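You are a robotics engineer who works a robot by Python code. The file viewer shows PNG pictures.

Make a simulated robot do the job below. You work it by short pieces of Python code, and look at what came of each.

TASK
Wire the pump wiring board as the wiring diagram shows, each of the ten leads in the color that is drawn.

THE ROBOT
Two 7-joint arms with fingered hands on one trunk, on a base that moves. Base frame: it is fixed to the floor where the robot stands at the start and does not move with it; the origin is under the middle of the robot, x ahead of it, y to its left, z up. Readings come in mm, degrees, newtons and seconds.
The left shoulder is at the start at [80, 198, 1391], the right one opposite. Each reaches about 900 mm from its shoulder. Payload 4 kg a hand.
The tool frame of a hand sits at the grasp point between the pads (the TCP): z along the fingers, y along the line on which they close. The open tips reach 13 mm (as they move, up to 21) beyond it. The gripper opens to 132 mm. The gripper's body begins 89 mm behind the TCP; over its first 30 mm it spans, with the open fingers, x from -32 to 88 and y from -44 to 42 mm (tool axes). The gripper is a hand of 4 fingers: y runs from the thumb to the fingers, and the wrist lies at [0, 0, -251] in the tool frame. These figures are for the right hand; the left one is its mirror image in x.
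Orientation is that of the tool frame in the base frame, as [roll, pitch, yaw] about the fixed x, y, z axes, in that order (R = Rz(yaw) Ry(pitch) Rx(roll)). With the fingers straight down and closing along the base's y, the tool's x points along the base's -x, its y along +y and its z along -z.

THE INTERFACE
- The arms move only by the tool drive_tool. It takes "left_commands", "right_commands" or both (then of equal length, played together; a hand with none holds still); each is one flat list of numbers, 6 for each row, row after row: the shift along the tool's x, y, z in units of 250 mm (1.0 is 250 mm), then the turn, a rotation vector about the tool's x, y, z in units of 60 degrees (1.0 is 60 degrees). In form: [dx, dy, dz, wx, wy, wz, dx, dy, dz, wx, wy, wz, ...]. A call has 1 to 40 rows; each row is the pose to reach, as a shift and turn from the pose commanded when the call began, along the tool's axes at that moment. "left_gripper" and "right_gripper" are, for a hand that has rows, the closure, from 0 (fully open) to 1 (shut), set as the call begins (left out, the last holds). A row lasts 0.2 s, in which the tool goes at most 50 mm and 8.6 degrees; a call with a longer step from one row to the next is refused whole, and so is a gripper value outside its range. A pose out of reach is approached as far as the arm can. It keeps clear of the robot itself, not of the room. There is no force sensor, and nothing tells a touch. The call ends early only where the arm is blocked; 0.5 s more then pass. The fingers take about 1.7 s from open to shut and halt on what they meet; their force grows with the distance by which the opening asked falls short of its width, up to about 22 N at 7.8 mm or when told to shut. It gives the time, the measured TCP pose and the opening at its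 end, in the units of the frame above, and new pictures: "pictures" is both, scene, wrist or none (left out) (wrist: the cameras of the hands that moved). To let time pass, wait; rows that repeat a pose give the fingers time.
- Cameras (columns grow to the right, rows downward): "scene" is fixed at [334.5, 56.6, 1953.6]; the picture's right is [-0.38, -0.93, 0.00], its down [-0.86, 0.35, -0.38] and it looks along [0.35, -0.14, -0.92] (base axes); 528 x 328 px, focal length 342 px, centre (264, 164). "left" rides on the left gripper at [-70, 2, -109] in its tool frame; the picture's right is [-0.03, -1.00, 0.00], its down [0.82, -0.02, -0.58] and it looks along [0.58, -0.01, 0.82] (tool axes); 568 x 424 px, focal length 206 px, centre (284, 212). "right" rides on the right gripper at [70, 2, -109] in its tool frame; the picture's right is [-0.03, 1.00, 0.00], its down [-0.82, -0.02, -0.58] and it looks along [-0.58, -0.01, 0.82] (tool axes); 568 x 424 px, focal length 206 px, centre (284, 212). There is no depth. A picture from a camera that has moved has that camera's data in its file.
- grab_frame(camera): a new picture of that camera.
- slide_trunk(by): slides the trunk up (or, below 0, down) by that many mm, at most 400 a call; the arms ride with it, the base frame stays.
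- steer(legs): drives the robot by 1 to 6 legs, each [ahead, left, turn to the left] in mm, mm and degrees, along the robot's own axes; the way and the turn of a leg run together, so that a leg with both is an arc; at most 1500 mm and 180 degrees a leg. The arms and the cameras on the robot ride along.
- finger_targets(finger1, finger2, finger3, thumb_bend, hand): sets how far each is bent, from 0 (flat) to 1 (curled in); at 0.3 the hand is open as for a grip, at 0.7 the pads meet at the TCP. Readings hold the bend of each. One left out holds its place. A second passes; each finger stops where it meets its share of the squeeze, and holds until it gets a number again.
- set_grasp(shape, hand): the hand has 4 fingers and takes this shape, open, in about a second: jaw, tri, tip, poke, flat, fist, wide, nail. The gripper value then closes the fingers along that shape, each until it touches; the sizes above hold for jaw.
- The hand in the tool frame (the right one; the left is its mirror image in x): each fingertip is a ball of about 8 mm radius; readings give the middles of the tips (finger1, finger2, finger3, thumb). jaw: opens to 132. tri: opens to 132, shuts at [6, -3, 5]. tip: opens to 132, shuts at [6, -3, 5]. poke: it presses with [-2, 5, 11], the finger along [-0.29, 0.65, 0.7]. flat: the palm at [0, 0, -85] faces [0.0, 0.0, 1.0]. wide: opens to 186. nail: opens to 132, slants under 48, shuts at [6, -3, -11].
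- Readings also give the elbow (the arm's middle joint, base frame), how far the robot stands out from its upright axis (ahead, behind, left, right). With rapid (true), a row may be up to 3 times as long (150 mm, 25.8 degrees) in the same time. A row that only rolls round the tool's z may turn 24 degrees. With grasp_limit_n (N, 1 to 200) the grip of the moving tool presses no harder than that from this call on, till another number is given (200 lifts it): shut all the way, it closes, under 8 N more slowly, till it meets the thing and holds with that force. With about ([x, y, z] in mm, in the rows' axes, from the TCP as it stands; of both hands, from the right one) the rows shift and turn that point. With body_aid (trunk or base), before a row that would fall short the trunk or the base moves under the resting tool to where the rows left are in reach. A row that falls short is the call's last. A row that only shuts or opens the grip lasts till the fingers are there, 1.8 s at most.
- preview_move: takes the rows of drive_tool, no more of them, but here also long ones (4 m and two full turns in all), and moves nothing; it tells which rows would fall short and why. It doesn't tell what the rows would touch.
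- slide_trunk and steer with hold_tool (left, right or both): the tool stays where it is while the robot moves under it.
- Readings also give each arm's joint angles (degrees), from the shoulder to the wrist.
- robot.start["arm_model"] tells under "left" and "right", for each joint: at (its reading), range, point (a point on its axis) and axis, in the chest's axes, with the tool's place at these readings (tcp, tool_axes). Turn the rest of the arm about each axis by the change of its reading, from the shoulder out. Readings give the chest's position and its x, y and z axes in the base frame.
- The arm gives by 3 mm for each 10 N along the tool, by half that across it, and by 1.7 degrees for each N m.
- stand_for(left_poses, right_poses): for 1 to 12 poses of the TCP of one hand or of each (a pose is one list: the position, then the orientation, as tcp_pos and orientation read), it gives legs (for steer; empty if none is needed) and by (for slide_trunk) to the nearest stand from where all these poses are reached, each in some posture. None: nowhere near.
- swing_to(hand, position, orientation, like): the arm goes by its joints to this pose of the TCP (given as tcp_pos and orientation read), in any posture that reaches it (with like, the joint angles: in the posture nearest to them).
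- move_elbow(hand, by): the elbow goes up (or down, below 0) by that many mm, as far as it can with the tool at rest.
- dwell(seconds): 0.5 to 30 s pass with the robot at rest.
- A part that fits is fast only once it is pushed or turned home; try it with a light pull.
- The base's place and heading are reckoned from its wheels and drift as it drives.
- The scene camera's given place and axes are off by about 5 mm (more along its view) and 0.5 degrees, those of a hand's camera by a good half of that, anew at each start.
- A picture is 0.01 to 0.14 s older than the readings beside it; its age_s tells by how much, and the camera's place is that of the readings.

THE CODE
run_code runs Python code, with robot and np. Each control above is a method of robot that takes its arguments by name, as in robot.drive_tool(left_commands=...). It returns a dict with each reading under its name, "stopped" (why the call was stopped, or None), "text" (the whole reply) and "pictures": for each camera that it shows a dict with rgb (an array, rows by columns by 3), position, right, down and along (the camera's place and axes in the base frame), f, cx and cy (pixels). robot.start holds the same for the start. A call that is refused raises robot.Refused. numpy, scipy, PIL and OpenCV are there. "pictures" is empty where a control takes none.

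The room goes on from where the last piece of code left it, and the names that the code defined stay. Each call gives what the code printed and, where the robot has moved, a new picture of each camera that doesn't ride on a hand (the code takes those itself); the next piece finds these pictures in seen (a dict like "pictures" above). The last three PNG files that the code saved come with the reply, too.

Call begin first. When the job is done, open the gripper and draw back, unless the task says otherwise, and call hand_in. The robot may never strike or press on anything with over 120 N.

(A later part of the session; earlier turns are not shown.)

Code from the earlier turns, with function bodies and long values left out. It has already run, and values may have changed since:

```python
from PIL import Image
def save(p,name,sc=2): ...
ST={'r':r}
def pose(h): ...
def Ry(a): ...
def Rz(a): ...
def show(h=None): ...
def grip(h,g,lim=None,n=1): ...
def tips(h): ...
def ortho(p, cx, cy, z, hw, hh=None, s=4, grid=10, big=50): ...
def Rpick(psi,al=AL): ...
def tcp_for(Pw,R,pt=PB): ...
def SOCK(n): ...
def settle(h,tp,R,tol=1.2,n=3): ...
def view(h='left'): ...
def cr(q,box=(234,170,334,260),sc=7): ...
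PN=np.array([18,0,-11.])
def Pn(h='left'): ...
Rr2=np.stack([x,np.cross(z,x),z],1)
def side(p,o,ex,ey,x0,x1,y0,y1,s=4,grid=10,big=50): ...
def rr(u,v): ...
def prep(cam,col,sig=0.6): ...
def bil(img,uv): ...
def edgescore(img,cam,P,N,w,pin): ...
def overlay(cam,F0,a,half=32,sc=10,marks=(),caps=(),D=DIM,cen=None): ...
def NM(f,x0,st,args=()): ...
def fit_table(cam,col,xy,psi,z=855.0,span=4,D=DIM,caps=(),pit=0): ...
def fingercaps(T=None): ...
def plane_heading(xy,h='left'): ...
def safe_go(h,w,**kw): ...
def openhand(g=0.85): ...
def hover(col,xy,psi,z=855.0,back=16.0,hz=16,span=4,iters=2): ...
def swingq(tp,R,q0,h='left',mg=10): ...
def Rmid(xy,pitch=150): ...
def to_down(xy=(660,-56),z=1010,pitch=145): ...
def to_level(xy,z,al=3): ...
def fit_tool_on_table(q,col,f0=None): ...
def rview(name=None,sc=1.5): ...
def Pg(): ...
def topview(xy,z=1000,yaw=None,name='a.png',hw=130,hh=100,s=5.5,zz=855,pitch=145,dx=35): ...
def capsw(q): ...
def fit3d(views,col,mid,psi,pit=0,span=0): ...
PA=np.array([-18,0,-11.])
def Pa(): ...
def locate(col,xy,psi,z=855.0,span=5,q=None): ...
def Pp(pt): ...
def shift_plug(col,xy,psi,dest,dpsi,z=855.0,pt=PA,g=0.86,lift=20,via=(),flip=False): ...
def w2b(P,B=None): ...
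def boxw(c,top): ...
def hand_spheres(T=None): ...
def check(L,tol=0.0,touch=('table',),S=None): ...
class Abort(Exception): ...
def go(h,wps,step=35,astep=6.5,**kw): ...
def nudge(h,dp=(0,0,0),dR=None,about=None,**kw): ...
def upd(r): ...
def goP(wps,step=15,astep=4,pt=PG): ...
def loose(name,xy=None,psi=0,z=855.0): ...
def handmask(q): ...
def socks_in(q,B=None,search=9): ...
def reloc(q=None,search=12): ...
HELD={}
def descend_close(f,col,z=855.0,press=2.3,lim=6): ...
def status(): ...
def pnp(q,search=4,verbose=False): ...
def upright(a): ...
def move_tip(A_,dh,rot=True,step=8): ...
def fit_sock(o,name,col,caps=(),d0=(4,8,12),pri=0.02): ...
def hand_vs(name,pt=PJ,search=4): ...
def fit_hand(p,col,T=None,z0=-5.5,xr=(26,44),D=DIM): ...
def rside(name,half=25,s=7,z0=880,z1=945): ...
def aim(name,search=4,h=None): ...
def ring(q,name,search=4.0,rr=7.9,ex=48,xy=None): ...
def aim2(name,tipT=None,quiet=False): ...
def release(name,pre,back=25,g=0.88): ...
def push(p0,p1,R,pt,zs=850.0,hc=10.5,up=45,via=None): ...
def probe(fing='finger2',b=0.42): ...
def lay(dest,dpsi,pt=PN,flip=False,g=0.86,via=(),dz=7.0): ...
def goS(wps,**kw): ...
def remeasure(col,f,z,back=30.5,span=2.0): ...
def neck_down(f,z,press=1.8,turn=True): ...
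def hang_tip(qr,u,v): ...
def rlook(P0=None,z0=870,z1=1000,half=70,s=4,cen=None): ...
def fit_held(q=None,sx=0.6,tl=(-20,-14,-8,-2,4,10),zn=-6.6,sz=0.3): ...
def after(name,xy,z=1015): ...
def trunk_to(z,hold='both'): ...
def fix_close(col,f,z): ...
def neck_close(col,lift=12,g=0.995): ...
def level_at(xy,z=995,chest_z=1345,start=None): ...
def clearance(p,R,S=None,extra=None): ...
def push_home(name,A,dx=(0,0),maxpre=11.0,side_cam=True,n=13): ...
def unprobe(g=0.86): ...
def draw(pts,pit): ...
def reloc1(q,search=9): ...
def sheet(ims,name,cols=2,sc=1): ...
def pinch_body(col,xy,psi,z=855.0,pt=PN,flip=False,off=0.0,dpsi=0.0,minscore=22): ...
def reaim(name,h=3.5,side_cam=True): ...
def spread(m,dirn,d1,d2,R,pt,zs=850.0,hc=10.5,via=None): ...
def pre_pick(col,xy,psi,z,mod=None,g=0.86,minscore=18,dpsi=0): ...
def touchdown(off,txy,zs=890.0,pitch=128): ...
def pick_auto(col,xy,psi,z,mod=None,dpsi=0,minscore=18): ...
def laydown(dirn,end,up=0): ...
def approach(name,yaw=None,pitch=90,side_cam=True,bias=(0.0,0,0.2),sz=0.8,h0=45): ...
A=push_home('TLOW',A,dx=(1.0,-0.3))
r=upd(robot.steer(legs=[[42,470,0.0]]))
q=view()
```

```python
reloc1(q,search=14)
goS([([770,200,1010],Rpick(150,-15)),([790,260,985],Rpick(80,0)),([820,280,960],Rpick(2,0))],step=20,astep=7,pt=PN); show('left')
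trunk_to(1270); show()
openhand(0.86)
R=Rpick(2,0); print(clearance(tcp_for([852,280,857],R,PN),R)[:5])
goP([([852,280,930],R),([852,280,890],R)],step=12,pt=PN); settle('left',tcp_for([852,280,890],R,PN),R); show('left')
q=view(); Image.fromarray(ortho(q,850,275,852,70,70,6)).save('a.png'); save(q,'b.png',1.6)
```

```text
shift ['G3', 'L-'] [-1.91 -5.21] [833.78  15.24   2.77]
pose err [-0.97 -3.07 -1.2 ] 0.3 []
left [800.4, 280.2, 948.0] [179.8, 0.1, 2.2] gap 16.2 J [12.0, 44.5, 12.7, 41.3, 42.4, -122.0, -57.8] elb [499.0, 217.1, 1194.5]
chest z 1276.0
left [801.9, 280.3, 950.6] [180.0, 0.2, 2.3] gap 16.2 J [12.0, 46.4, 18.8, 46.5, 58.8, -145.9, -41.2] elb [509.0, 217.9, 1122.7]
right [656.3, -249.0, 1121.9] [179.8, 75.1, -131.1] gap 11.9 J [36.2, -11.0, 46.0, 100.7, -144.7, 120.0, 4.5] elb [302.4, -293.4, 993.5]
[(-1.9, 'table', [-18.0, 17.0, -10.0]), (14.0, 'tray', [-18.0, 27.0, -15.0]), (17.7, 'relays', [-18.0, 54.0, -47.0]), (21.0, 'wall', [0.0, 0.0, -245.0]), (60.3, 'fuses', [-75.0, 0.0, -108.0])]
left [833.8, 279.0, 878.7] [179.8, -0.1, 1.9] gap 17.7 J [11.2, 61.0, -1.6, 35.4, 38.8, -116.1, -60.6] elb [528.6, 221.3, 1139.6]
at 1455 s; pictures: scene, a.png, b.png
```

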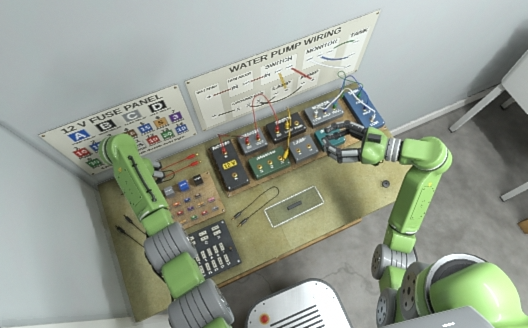

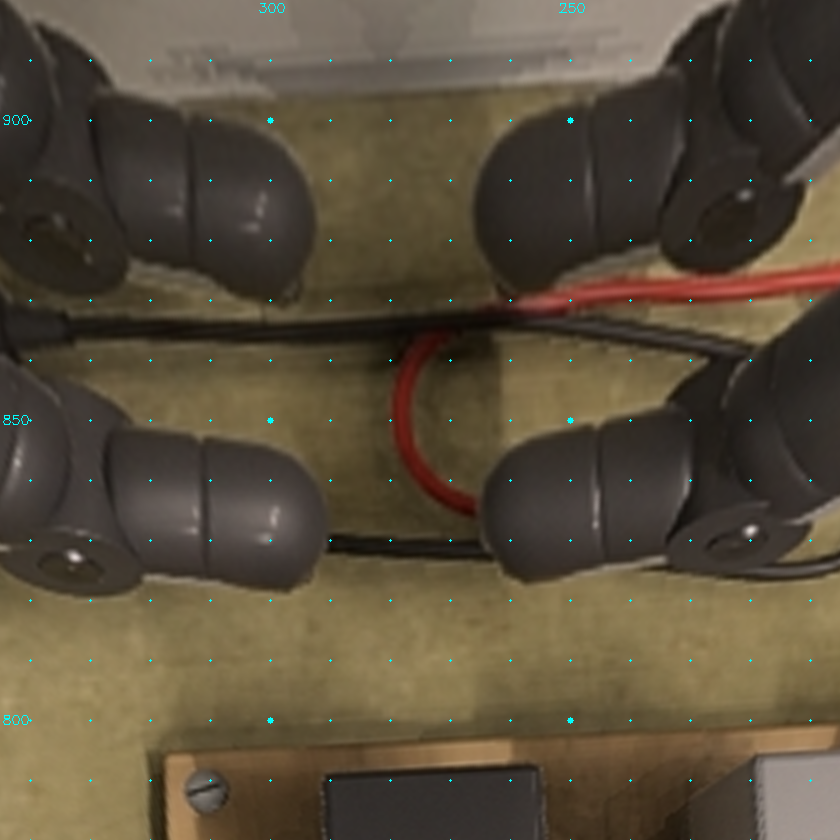

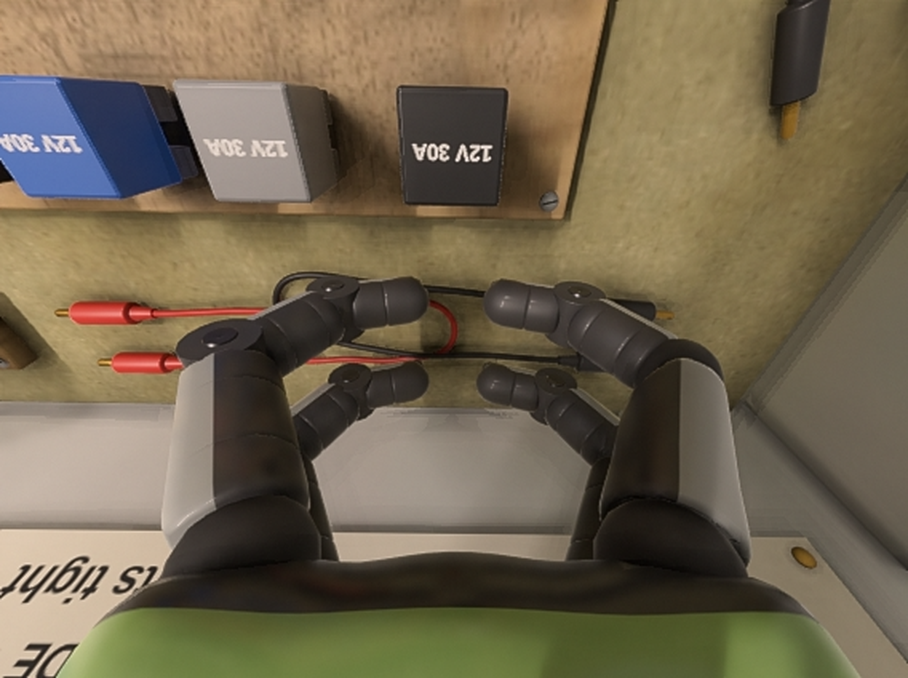

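```python
ST['touch']=('table',)
P=Pn(); nudge('left',[850.5-P[0],277-P[1],864-P[2]],step=6,hold=1); P=Pn(); nudge('left',[850.5-P[0],277-P[1],855.3-P[2]],step=3,hold=2); print(Pn())
B0=(224,165,344,275); ims=[cr(view(),B0,5)]
grip('left',1.0,6); upd(robot.dwell(seconds=0.8)); tips('left'); ims.append(cr(view(),B0,5))
nudge('left',[0,0,18],step=4,hold=1); tips('left'); ims.append(cr(view(),B0,5))
sheet(ims,'a.png',cols=3)
```

```text
[851.95 274.81 858.26]
nail 0.0 [0.75, 0.75, 0.75, 0.84] [[-18.3, 5.4, -10.1], [18.6, 6.7, -9.7], [18.2, -6.8, -10.1], [-18.5, -6.2, -9.7]]
nail 0.0 [0.75, 0.75, 0.75, 0.84] [[-18.3, 5.4, -10.1], [18.6, 6.7, -9.7], [18.2, -6.8, -10.1], [-18.5, -6.2, -9.7]]
at 1461 s; pictures: scene, a.png
```

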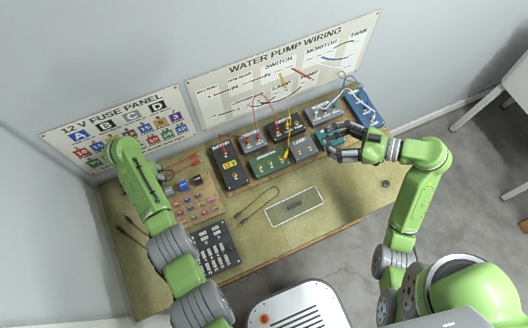

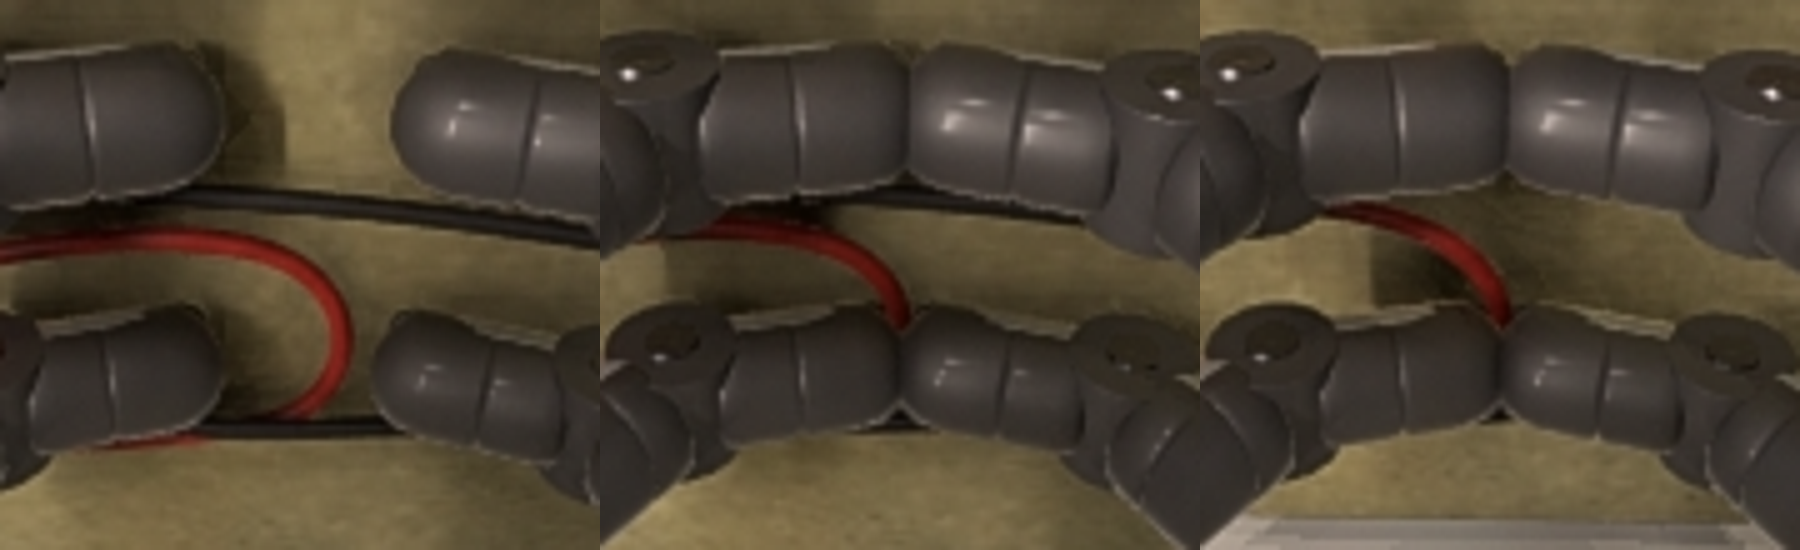

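```python
grip('left',1.0,14); upd(robot.dwell(seconds=0.5)); tips('left'); HELD.clear()
goP([([848,250,925],Rpick(2,0))],step=6,pt=PN); q1=view()
upd(robot.slide_trunk(by=45,hold_tool='right')); 
goP([([840,205,985],Rpick(2,0))],step=6,pt=PN); upd(robot.dwell(seconds=0.5)); q2=view(); show('left')
sheet([q1['rgb'],q2['rgb']],'a.png',sc=1.6)
```

```text
nail 0.0 [0.76, 0.75, 0.75, 0.84] [[-18.3, 5.4, -10.1], [18.6, 6.7, -9.7], [18.2, -6.8, -10.1], [-18.5, -6.2, -9.7]]
left [821.5, 204.3, 974.9] [-179.8, 0.2, 2.0] gap 0.0 J [4.1, 49.7, 15.0, 42.9, 52.0, -137.6, -40.2] elb [521.5, 179.3, 1173.5]
at 1473 s; pictures: scene, a.png
```

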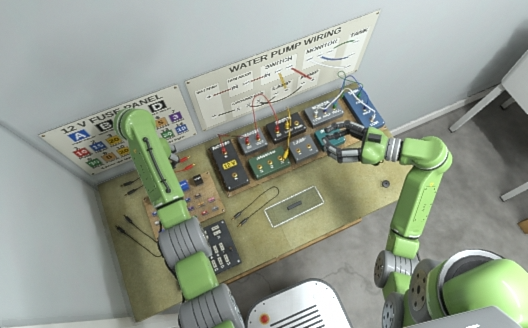

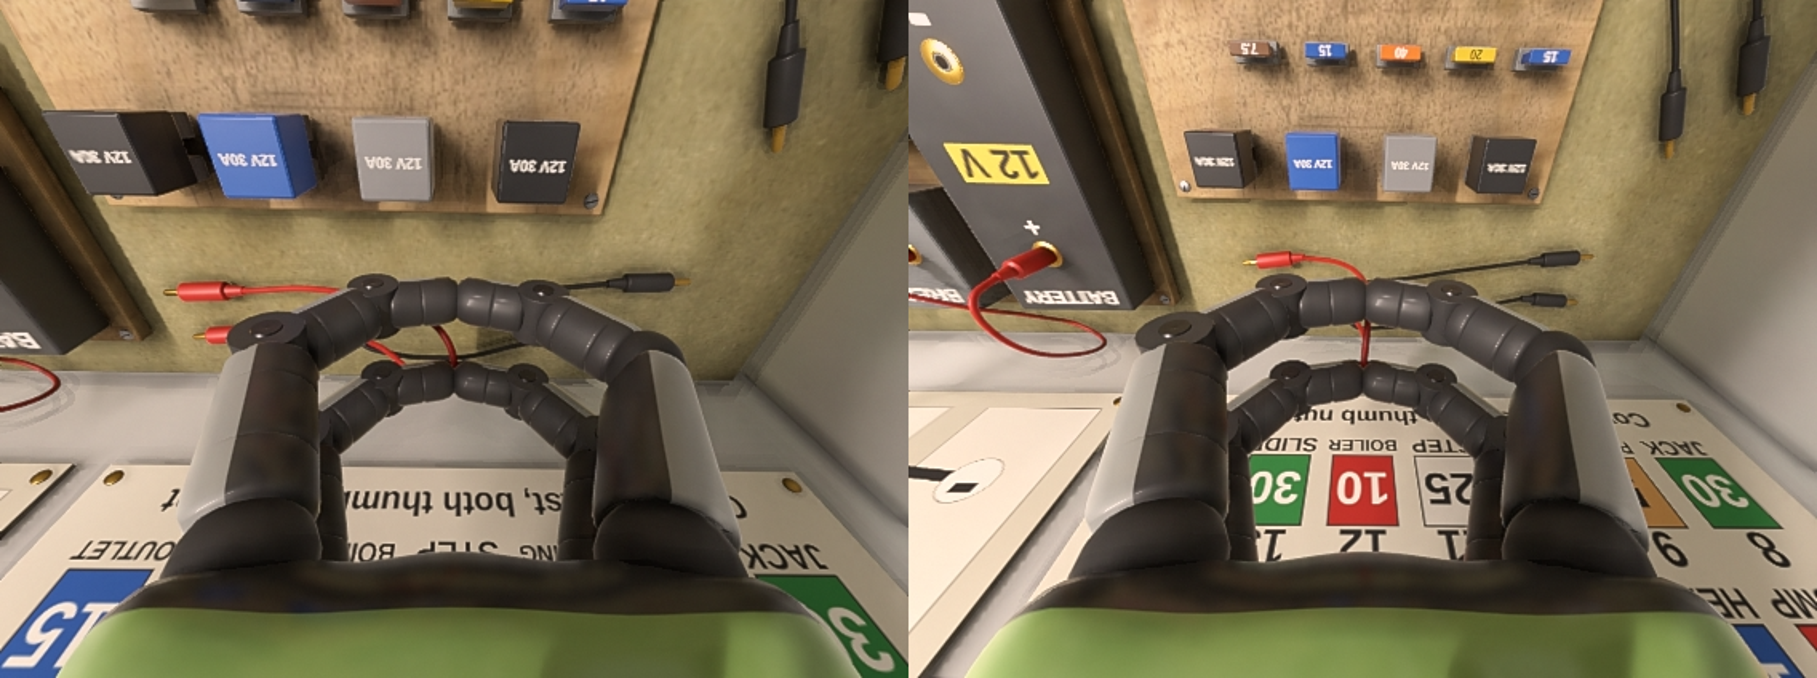

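```python
upd(robot.slide_trunk(by=40,hold_tool='right'))
goP([([842,200,1060],Rpick(2,20))],step=6,astep=3,pt=PN); upd(robot.dwell(seconds=0.5)); q1=view()
goP([([838,200,1115],Rpick(2,30))],step=6,astep=3,pt=PN); upd(robot.dwell(seconds=1.0)); q2=view(); show()
qr,imr=rview()
sheet([q1['rgb'],q2['rgb'],imr],'a.png',sc=1.5)
```

```text
left [827.5, 199.2, 1098.3] [179.9, -29.9, 2.1] gap 0.0 J [4.2, 24.7, 29.2, 79.0, 47.5, -128.8, -45.5] elb [451.2, 175.3, 1134.9]
right [657.7, -249.2, 1122.7] [179.8, 75.1, -131.2] gap 11.9 J [36.1, -17.5, 42.5, 96.2, -143.1, 114.5, -6.5] elb [268.5, -268.2, 1062.4]
at 1486 s; pictures: scene, a.png
```

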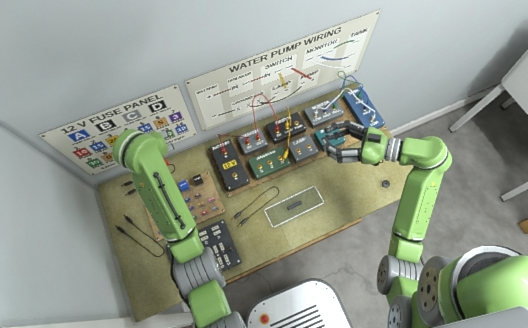

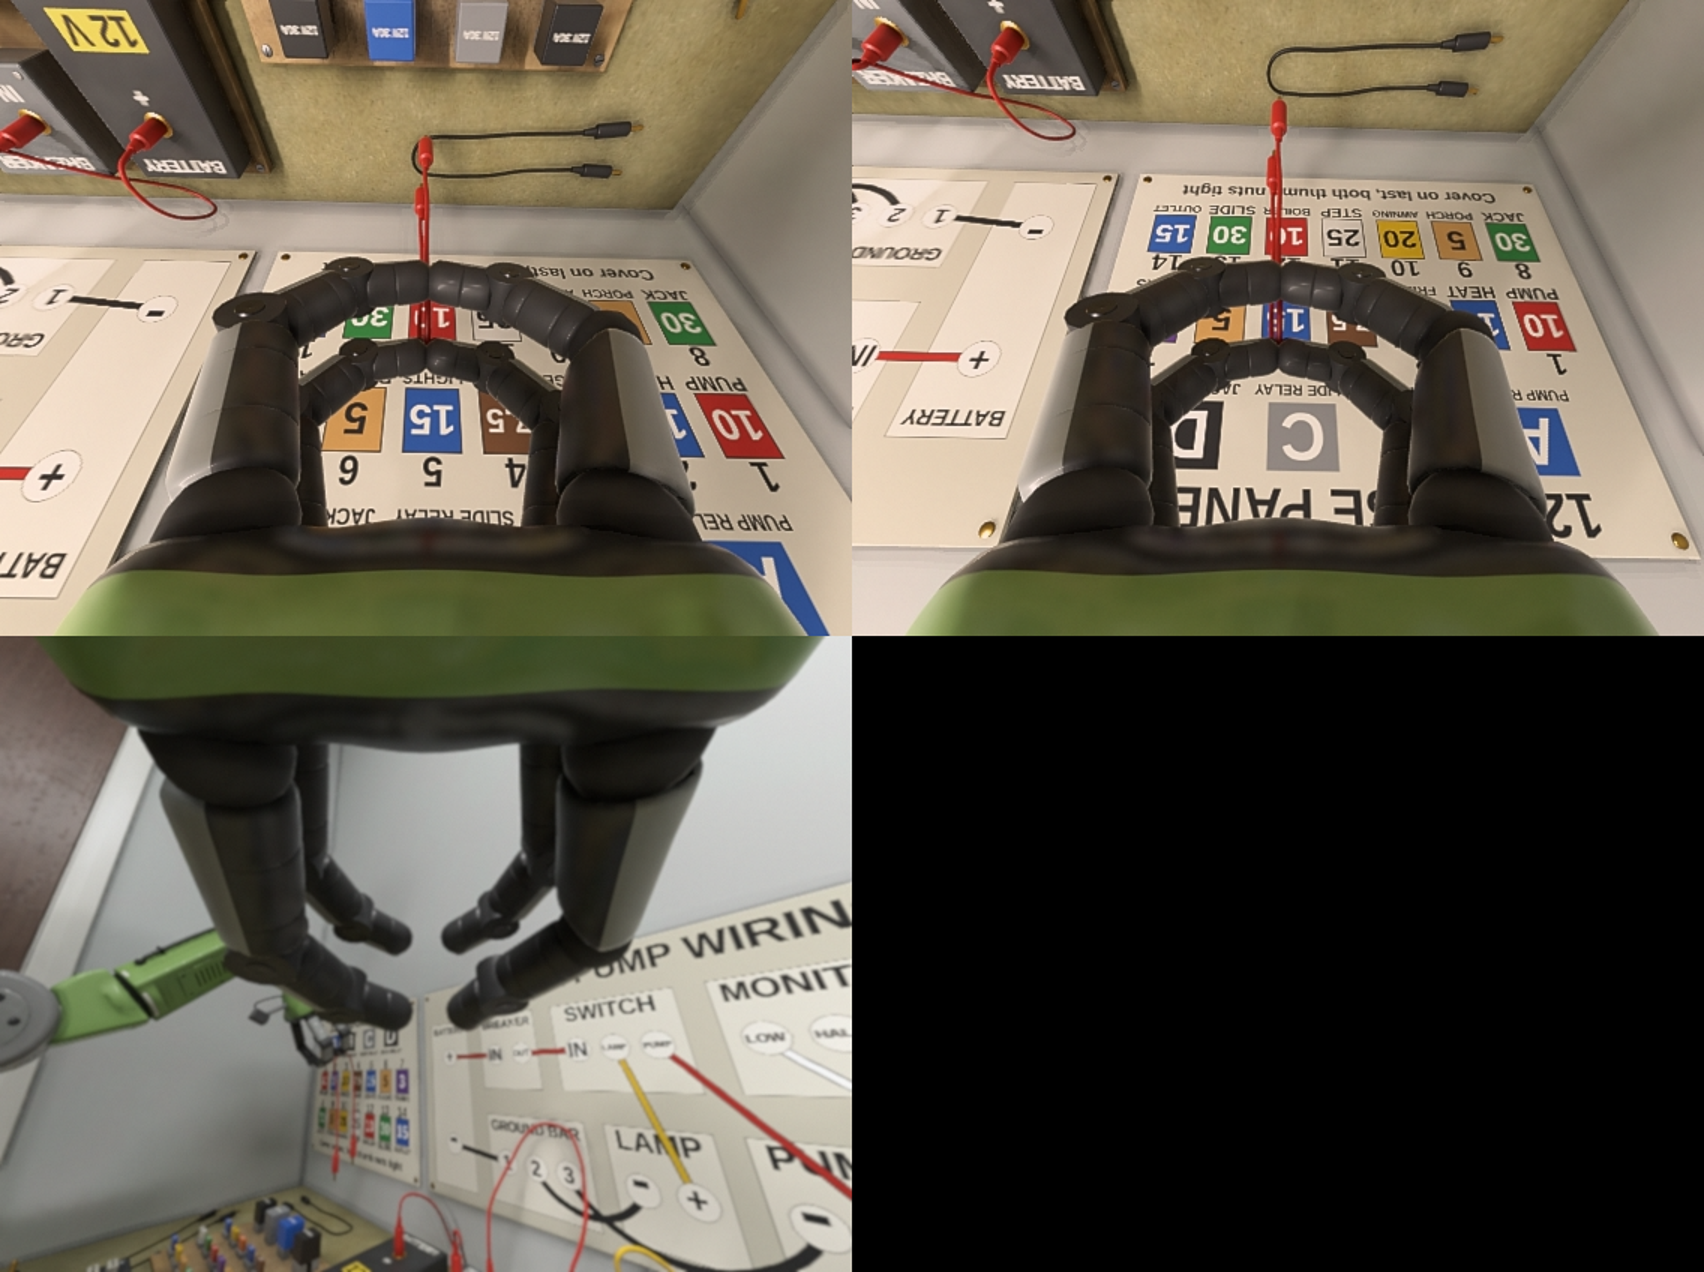

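```python
Ta=hang_tip(qr,222.7,363.3); Tb=hang_tip(qr,236,350); P=Pn(); print(Ta-P,Tb-P,Ta)
goP([([830,200,1150],Rpick(2,32))],step=8,astep=3,pt=PN)
goP([([690,150,1150],Rpick(2,38))],step=10,astep=3,pt=PN); show('left')
r=upd(robot.steer(legs=[[-70,-400,0.0]])); print(r['robot x, y, heading'],r['chest position']); show()
upd(robot.dwell(seconds=2)); q=view(); save(q,'a.png',1.6); print({k:(v-SOCK(k))[:2].round(1) for k,v in socks_in(q,search=14).items()})
```

```text
[  12.69    0.15 -198.19] [  47.59    1.43 -177.41] [850.3  199.74 918.62]
left [683.5, 150.9, 1128.8] [-179.8, -37.9, 1.7] gap 0.0 J [-2.5, -7.8, 49.4, 107.8, 55.0, -145.1, -30.0] elb [343.0, 153.2, 1084.9]
[80.8, -434.7, 0.1] [84.5, -432.8, 1351.9]
left [620.1, -242.1, 1129.5] [-179.9, -37.9, 1.7] gap 0.0 J [-2.4, -7.8, 49.4, 107.7, 55.1, -145.2, -30.0] elb [275.8, -243.5, 1082.7]
right [592.8, -643.5, 1122.0] [180.0, 75.1, -131.2] gap 11.9 J [36.1, -17.2, 42.9, 96.3, -143.2, 114.8, -5.8] elb [205.8, -664.5, 1055.8]
{'G1': array([ 4.8, -0.1]), 'G2': array([ 4.6, -0. ]), 'G3': array([ 3. , -6.8]), 'L-': array([ 3.5, -0.1]), 'L+': array([ 3. , -0.3]), 'P-': array([ 2.2, -0.1]), 'P+': array([ 2.2, -0.1])}
at 1501 s; pictures: scene, a.png
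```

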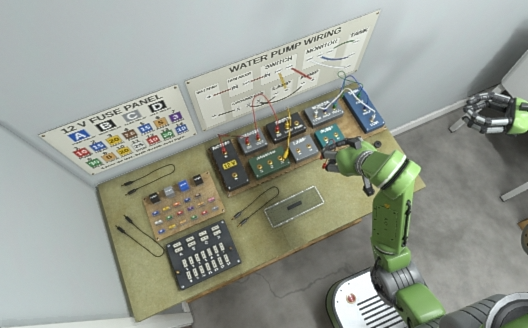

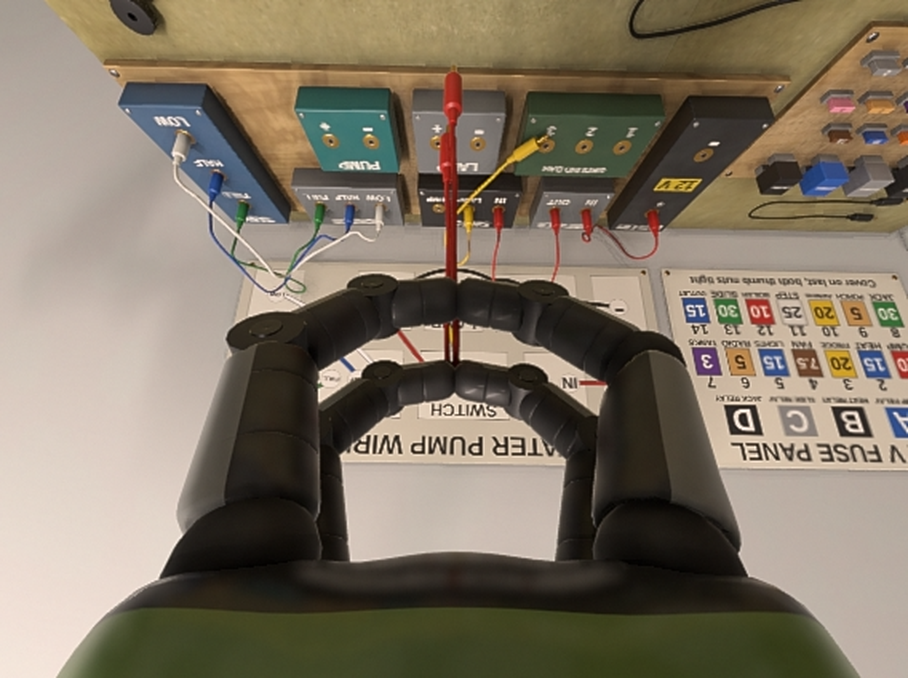

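```python
reloc(q,search=9)
goP([([574,-272,1085],Rpick(2,28))],step=10,astep=3,pt=PN); upd(robot.dwell(seconds=1.5)); show('left')
goP([([574,-272,1047],Rpick(2,26))],step=7,astep=3,pt=PN); upd(robot.dwell(seconds=0.8)); q1=view()
goP([([592,-278,1040],Rpick(2,25)),([606,-284,1024],Rpick(2,24))],step=5,astep=3,pt=PN); upd(robot.dwell(seconds=0.8)); q2=view()
goP([([608,-315,1016],Rpick(2,22)),([610,-360,985],Rpick(2,16)),([612,-410,930],Rpick(2,8)),([612,-436,885],Rpick(2,0))],step=8,astep=3,pt=PN); show('left')
upd(robot.dwell(seconds=0.5)); q3=view()
sheet([q1['rgb'],q2['rgb'],q3['rgb']],'a.png',cols=3)
```

```text
reloc 7 B [839.02  14.31   2.3 ] shift [ 5.24 -0.94 -0.46] med res 0.18
left [563.4, -270.4, 1066.4] [179.9, -28.2, 1.9] gap 0.0 J [-7.6, -20.4, 53.4, 107.9, 55.8, -148.5, -22.8] elb [225.5, -246.0, 1072.3]
left [592.7, -435.4, 873.3] [-179.9, 0.0, 2.1] gap 0.0 J [-24.8, 10.1, 31.6, 62.4, 47.5, -130.9, -15.6] elb [311.7, -305.0, 1086.4]
at 1525 s; pictures: scene, a.png
```

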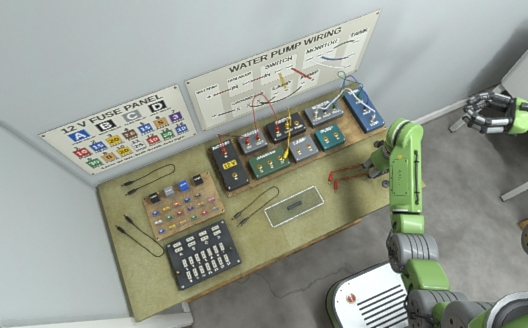

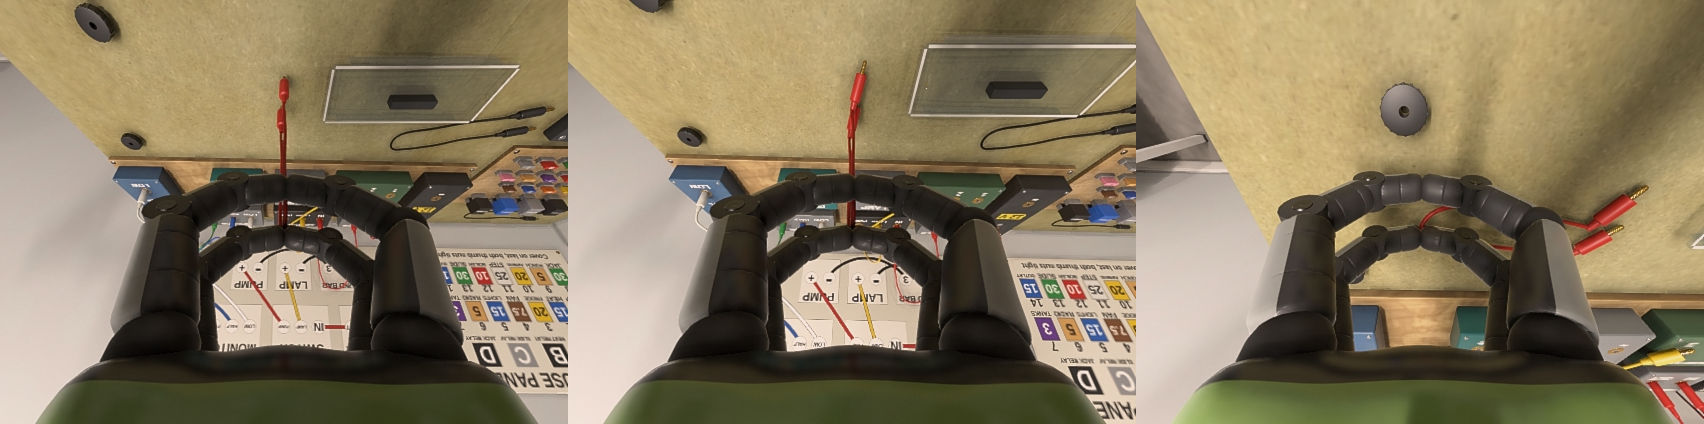

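```python
nudge('left',[0,0,-22],step=5,hold=1); grip('left',0.86,200); upd(robot.dwell(seconds=0.5)); nudge('left',[0,0,50],step=10)
goS([([620,-380,950],Rpick(60,0)),([610,-320,945],Rpick(120,-8))],step=20,astep=7,pt=PN); upd(robot.dwell(seconds=0.5)); show('left')
q=view(); Image.fromarray(ortho(q,610,-330,855,120,100,4)).save('a.png')
```

```text
left [620.7, -336.0, 935.6] [-179.9, 8.0, 120.0] gap 18.2 J [-9.0, -5.7, 63.2, 51.1, 53.6, -130.3, 87.9] elb [302.8, -258.1, 1123.5]
at 1537 s; pictures: scene, a.png
```

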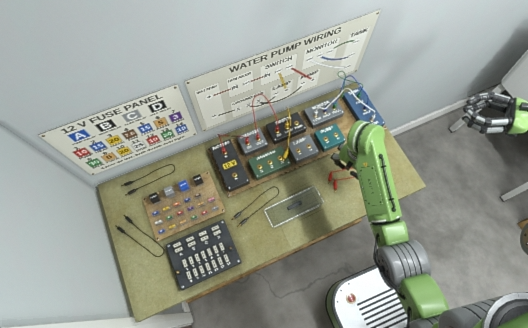

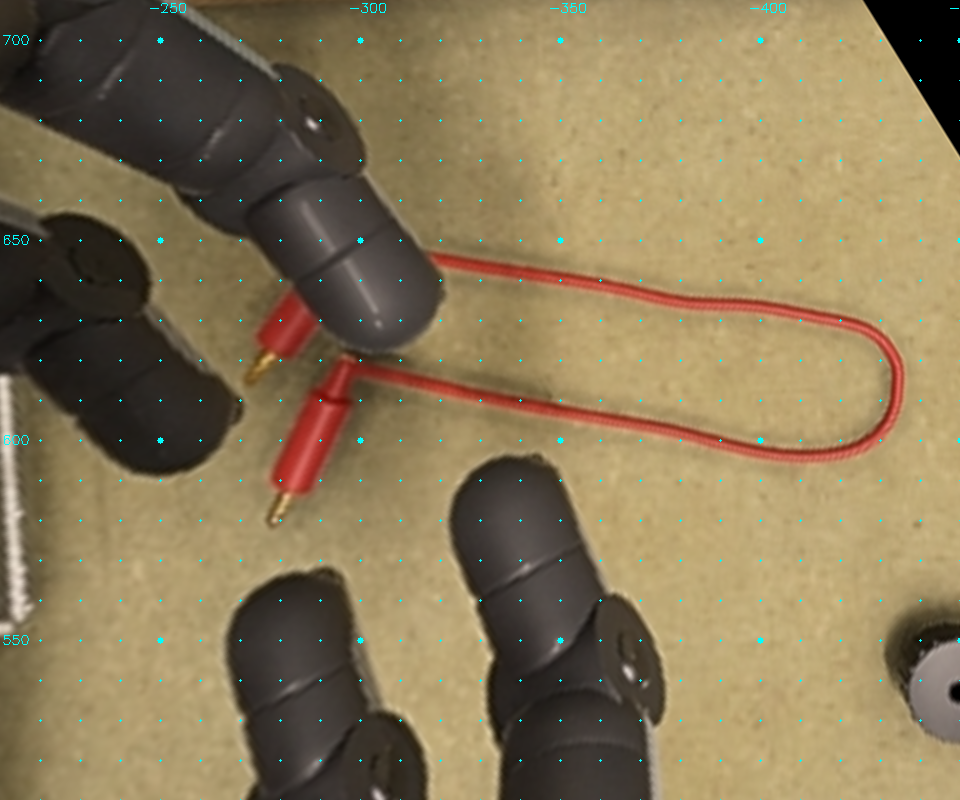

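```python
ims=pinch_body('red',(599,-288),156,pt=PA,off=4,dpsi=16)
Rd=Rpick(112,0)
goP([([585,-292,875],Rpick(150,0)),([566,-292,872],Rd)],step=8,pt=PA); show('left')
nudge('left',[0,0,855+5-Pp(PA)[2]],step=3,hold=1); print('laid',Pp(PA))
grip('left',0.86,200); upd(robot.dwell(seconds=0.5)); nudge('left',[0,0,35],step=8)
goP([([575,-312,920],Rpick(112,0))],step=15,pt=PN); upd(robot.dwell(seconds=0.5)); show('left')
q=view(); sheet(list(ims)+[ortho(q,600,-320,855,90,70,4)],'a.png',cols=2)
f=locate('red',(567,-295),112,q=q,span=7)
```

```text
loc [ 596.76 -289.41  855.  ] 154.7 37.6
down [ 594.98 -286.02  858.44]
nail 5.5 [0.74, 0.76, 0.76, 0.58] [[-18.5, 10.1, -10.9], [17.8, 6.2, -12.8], [17.9, -7.6, -13.3], [-18.9, -12.1, -11.4]]
nail 4.6 [0.73, 0.76, 0.76, 0.58] [[-18.5, 10.1, -10.9], [17.8, 6.2, -12.8], [17.9, -7.6, -13.3], [-18.9, -12.1, -11.4]]
left [560.2, -276.5, 861.3] [180.0, 0.1, 111.9] gap 2.7 J [-5.4, -17.7, 61.6, 56.9, 44.3, -125.3, 71.4] elb [250.5, -246.5, 1092.2]
laid [ 568.21 -292.    864.62]
left [580.2, -328.4, 908.8] [-180.0, 0.1, 112.1] gap 18.3 J [-12.2, -12.5, 68.3, 49.6, 49.2, -133.2, 83.3] elb [279.7, -262.0, 1113.4]
loc [ 561.61 -302.96  855.  ] 118.8 1.3
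at 1559 s; pictures: scene, a.png
```

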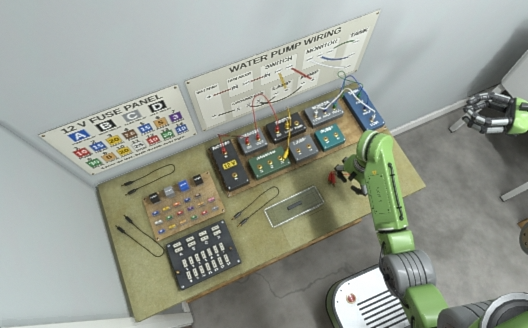

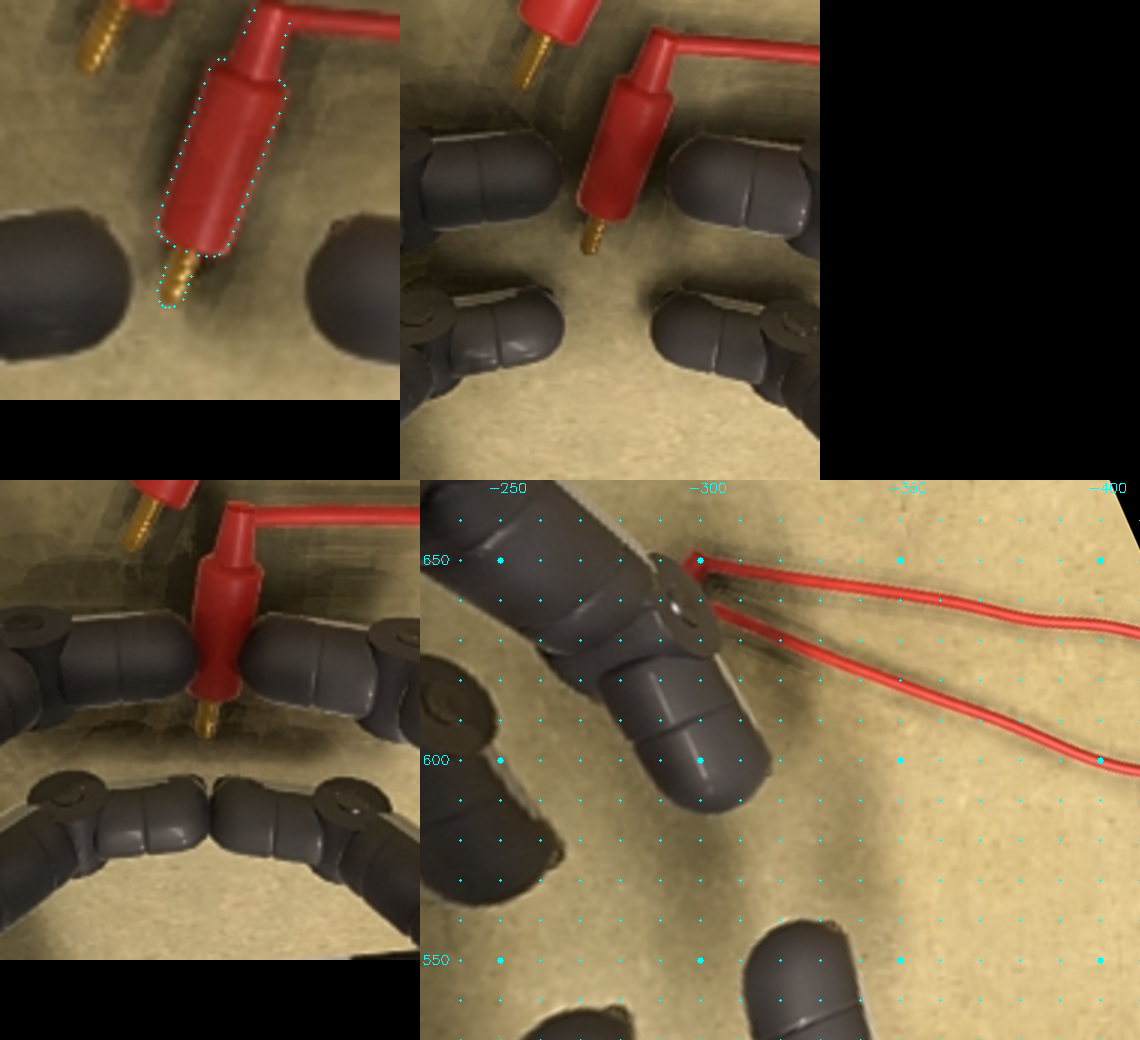

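```python
goP([([585,-305,965],Rpick(150,-15))],step=15,pt=PN); upd(robot.dwell(seconds=0.5)); show('left')
q=view(); Image.fromarray(ortho(q,620,-310,855,90,70,6)).save('a.png')
```

```text
left [604.5, -315.1, 958.6] [179.8, 14.7, 149.6] gap 18.3 J [-6.8, -23.3, 78.3, 57.0, 47.7, -121.7, 109.9] elb [252.3, -247.7, 1121.6]
at 1562 s; pictures: scene, a.png
```

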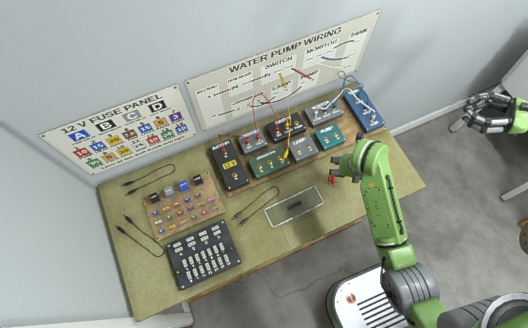

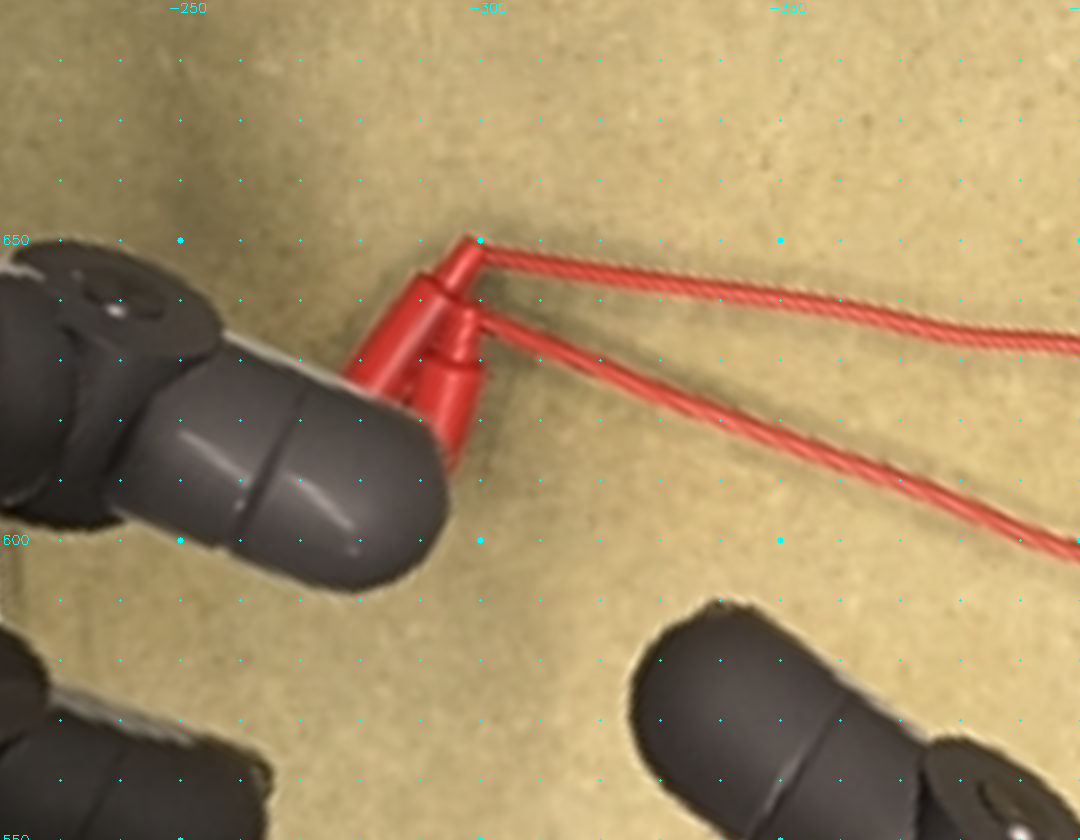

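```python
def scoop(xy,psi,zs=850.0,via=(),lift=15):
    R=Rpick(psi,0); goP(list(via)+[([xy[0],xy[1],zs+60],R),([xy[0],xy[1],zs+28],R)],step=15,astep=6,pt=PN); settle('left',tcp_for([xy[0],xy[1],zs+28],R,PN),R)
    P=Pn(); nudge('left',[xy[0]-P[0],xy[1]-P[1],zs+14-P[2]],step=6,hold=1); P=Pn(); nudge('left',[xy[0]-P[0],xy[1]-P[1],zs+5.3-P[2]],step=3,hold=2); print('down',Pn())
    B0=(214,140,354,290); ims=[cr(view(),B0,4)]
    grip('left',1.0,6); upd(robot.dwell(seconds=0.8)); nudge('left',[0,0,lift],step=4,hold=1); grip('left',1.0,14); tips('left'); ims.append(cr(view(),B0,4))
    return ims
ims=scoop((617.3,-352),69,via=[([600,-330,950],Rpick(110,0))],lift=20)
goP([([585,-360,880],Rpick(69,0)),([562,-372,880],Rpick(75,0)),([558,-400,880],Rpick(85,0))],step=6,astep=3,pt=PN); upd(robot.dwell(seconds=0.5))
ims.append(cr(view(),(184,140,384,340),3)); sheet(ims,'a.png',cols=3)
```

```text
down [ 616.57 -352.07  856.76]
nail 0.0 [0.76, 0.75, 0.75, 0.85] [[-18.3, 5.2, -10.2], [18.2, 7.7, -10.4], [19.1, -4.2, -9.2], [-17.9, -6.8, -9.6]]
at 1576 s; pictures: scene, a.png
```

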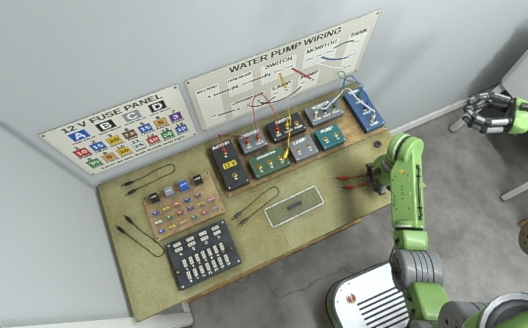

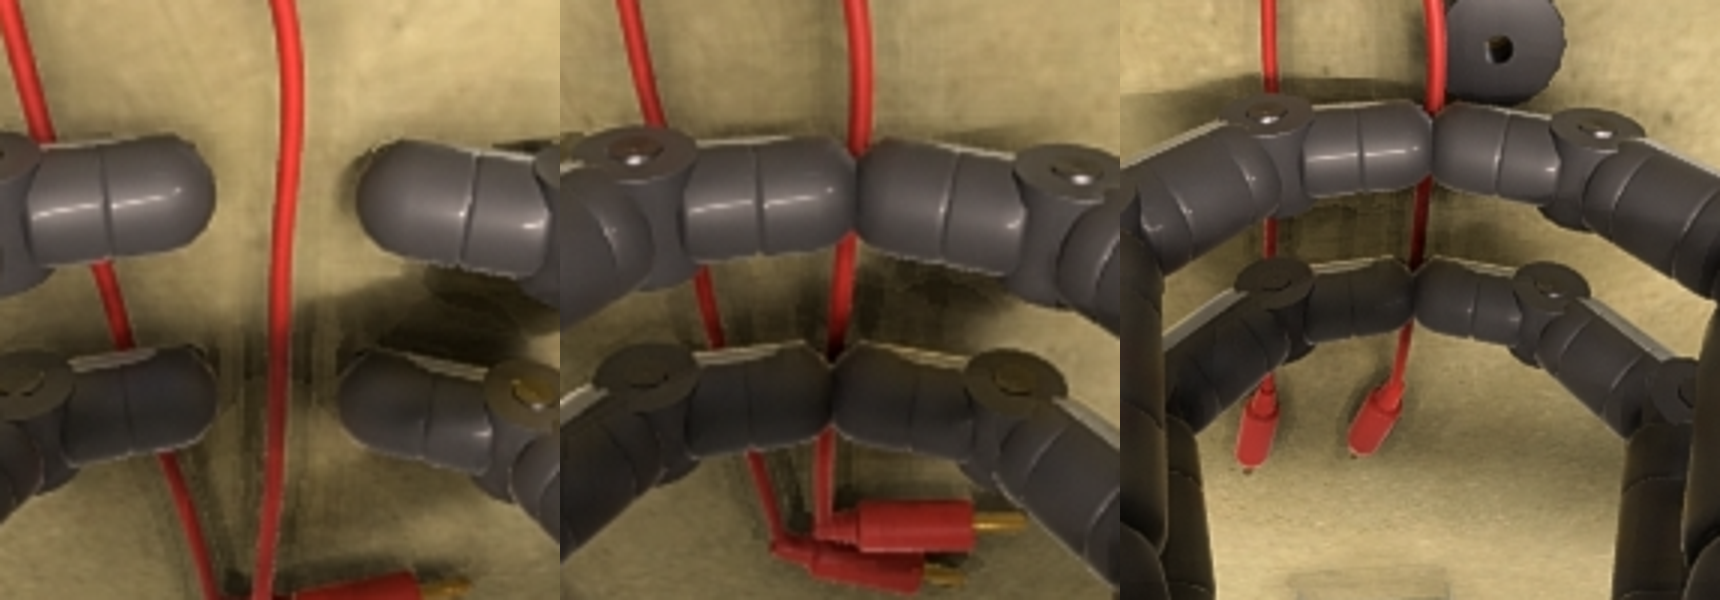

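```python
grip('left',0.86,200); upd(robot.dwell(seconds=0.8)); nudge('left',[0,0,45],step=10)
goP([([575,-370,965],Rpick(120,-10))],step=15,astep=6,pt=PN); upd(robot.dwell(seconds=0.5)); show('left')
q=view(); Image.fromarray(ortho(q,590,-410,855,150,90,4.5)).save('a.png')
```

```text
pose err [ 0.58  2.11 -2.49] 0.2 []
left [585.2, -385.1, 954.7] [179.8, 9.7, 120.1] gap 17.8 J [-15.6, -17.8, 81.2, 46.2, 52.6, -128.2, 93.3] elb [270.8, -269.6, 1139.1]
at 1582 s; pictures: scene, a.png
```

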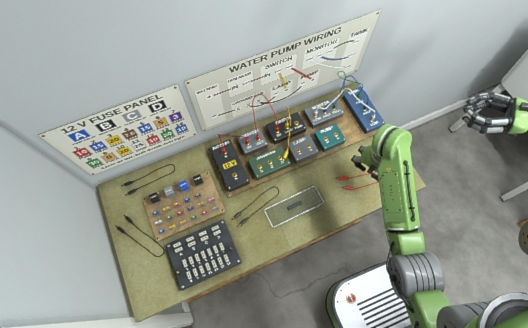

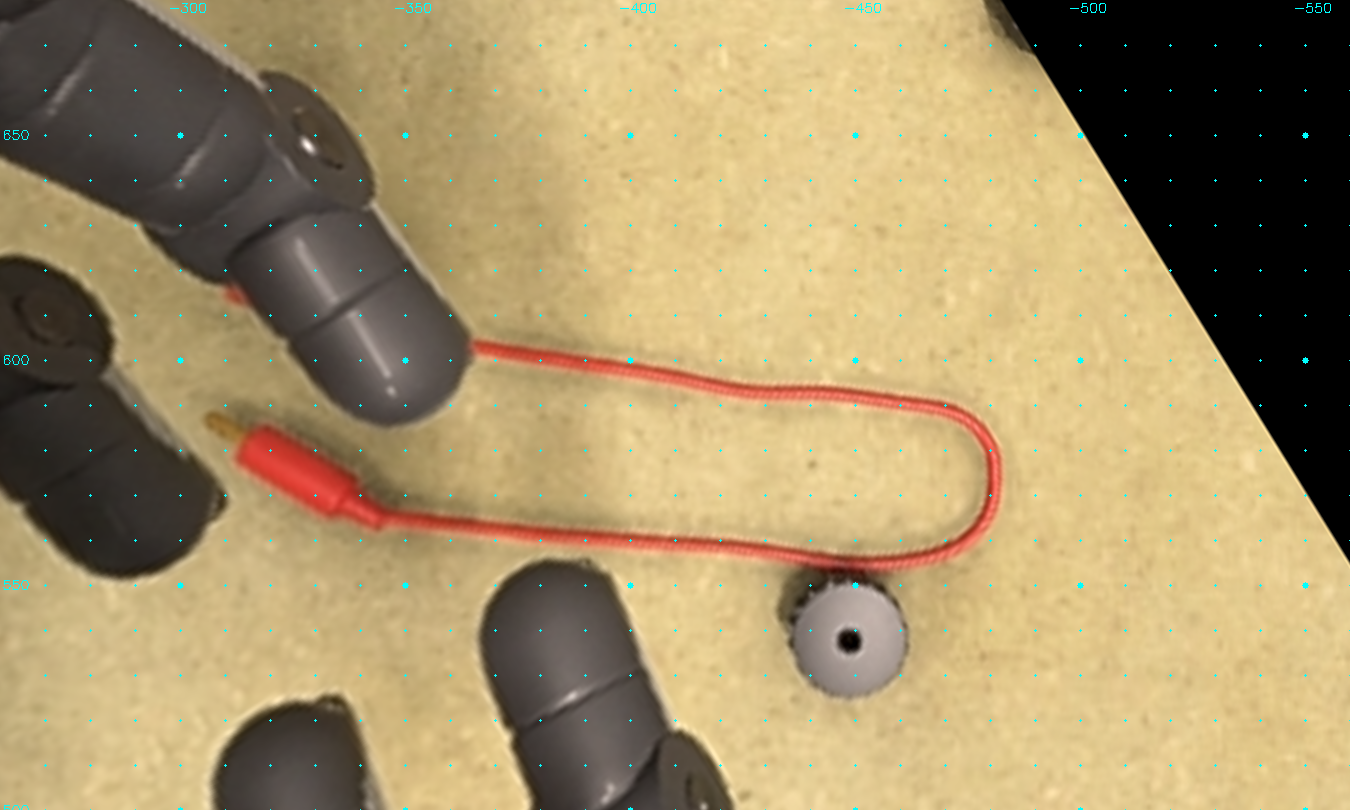

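```python
pick_auto('red',(575.5,-326),57,855.2,dpsi=-5)
goS([([610,-350,950],Rpick(100,-5)),([635,-345,1000],Rpick(150,-20)),([650,-335,1060],Rmid((650,-335),140)),([660,-325,1130],Rmid((660,-325),132)),([675,-290,1205],Rmid((675,-290),128))],step=12,astep=5,pt=PN); show('left')
print(safe_go('right',[(np.array([710,-620,1045.]),Rz(5)@Rr2)],step=30)); show('right')
def hang_look():
    upd(robot.dwell(seconds=1.5)); q=view(); qr,imr=rview()
    P0=Pn(); ex=pose('left')[1][:,2].copy(); ex[2]=0; ex/=np.linalg.norm(ex)
    sheet([side(qr,[P0[0],P0[1],0],ex,[0,0,1],-20,120,870,1050,4),q['rgb']],'a.png'); print(P0,ex); return ex,q
ex,q=hang_look()
```

```text
pose err [-0.22 -1.79  2.9 ] 0.3 []
fit [ 575.89 -329.31  855.2 ] 58.4 score 31.0 err [ 0.86 -1.71] 1.4
fit [ 576.74 -329.05  855.2 ] 58.4 score 32.3 err [0.15 0.54] -0.2
down [ 567.07 -344.    859.23]
fit [ 574.66 -329.93  855.2 ] 59.7 score 29.1 err [-2.16 -1.93] 6.4
left [556.3, -358.4, 848.2] [180.0, -0.1, 53.2] gap 19.2 J [-16.9, -14.1, 59.5, 54.3, 43.0, -123.7, 23.2] elb [261.6, -265.5, 1083.1]
fit [ 574.48 -330.21  855.2 ] 60.6 score 29.3 err [-0.27 -1.64] 7.4
nail 0.1 [0.73, 0.75, 0.75, 0.85] [[-17.7, 11.5, -12.8], [17.9, 7.5, -11.7], [17.7, -7.2, -12.1], [-17.7, -0.8, -12.0]]
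nail 0.1 [0.74, 0.75, 0.75, 0.84] [[-18.3, 10.4, -13.1], [17.7, 7.1, -10.9], [18.8, -7.3, -10.8], [-18.0, 0.3, -12.0]]
held: front,y,tilt,yaw,z [50.31 -0.2  -5.73  0.32 -6.58] tip [ 62.09   0.05 -11.01] 31.1
pose err [ 0.35 -2.9  -1.21] 0.4 []
left [695.0, -294.9, 1211.2] [179.4, 52.0, 173.7] gap 0.1 J [-6.3, -24.2, 96.4, 64.9, 31.5, -102.6, 122.0] elb [261.1, -248.6, 1169.7]
pose err [0.9 1.4 3.1] 0.4 []
True
right [710.9, -618.6, 1048.1] [-179.8, 75.8, -115.4] gap 11.9 J [25.0, 13.7, 29.2, 60.4, -141.1, 113.1, -24.4] elb [325.1, -704.7, 1077.1]
[ 675.36 -292.45 1203.89] [ 1.  -0.1  0. ]
at 1612 s; pictures: scene, b.png, a.png
```

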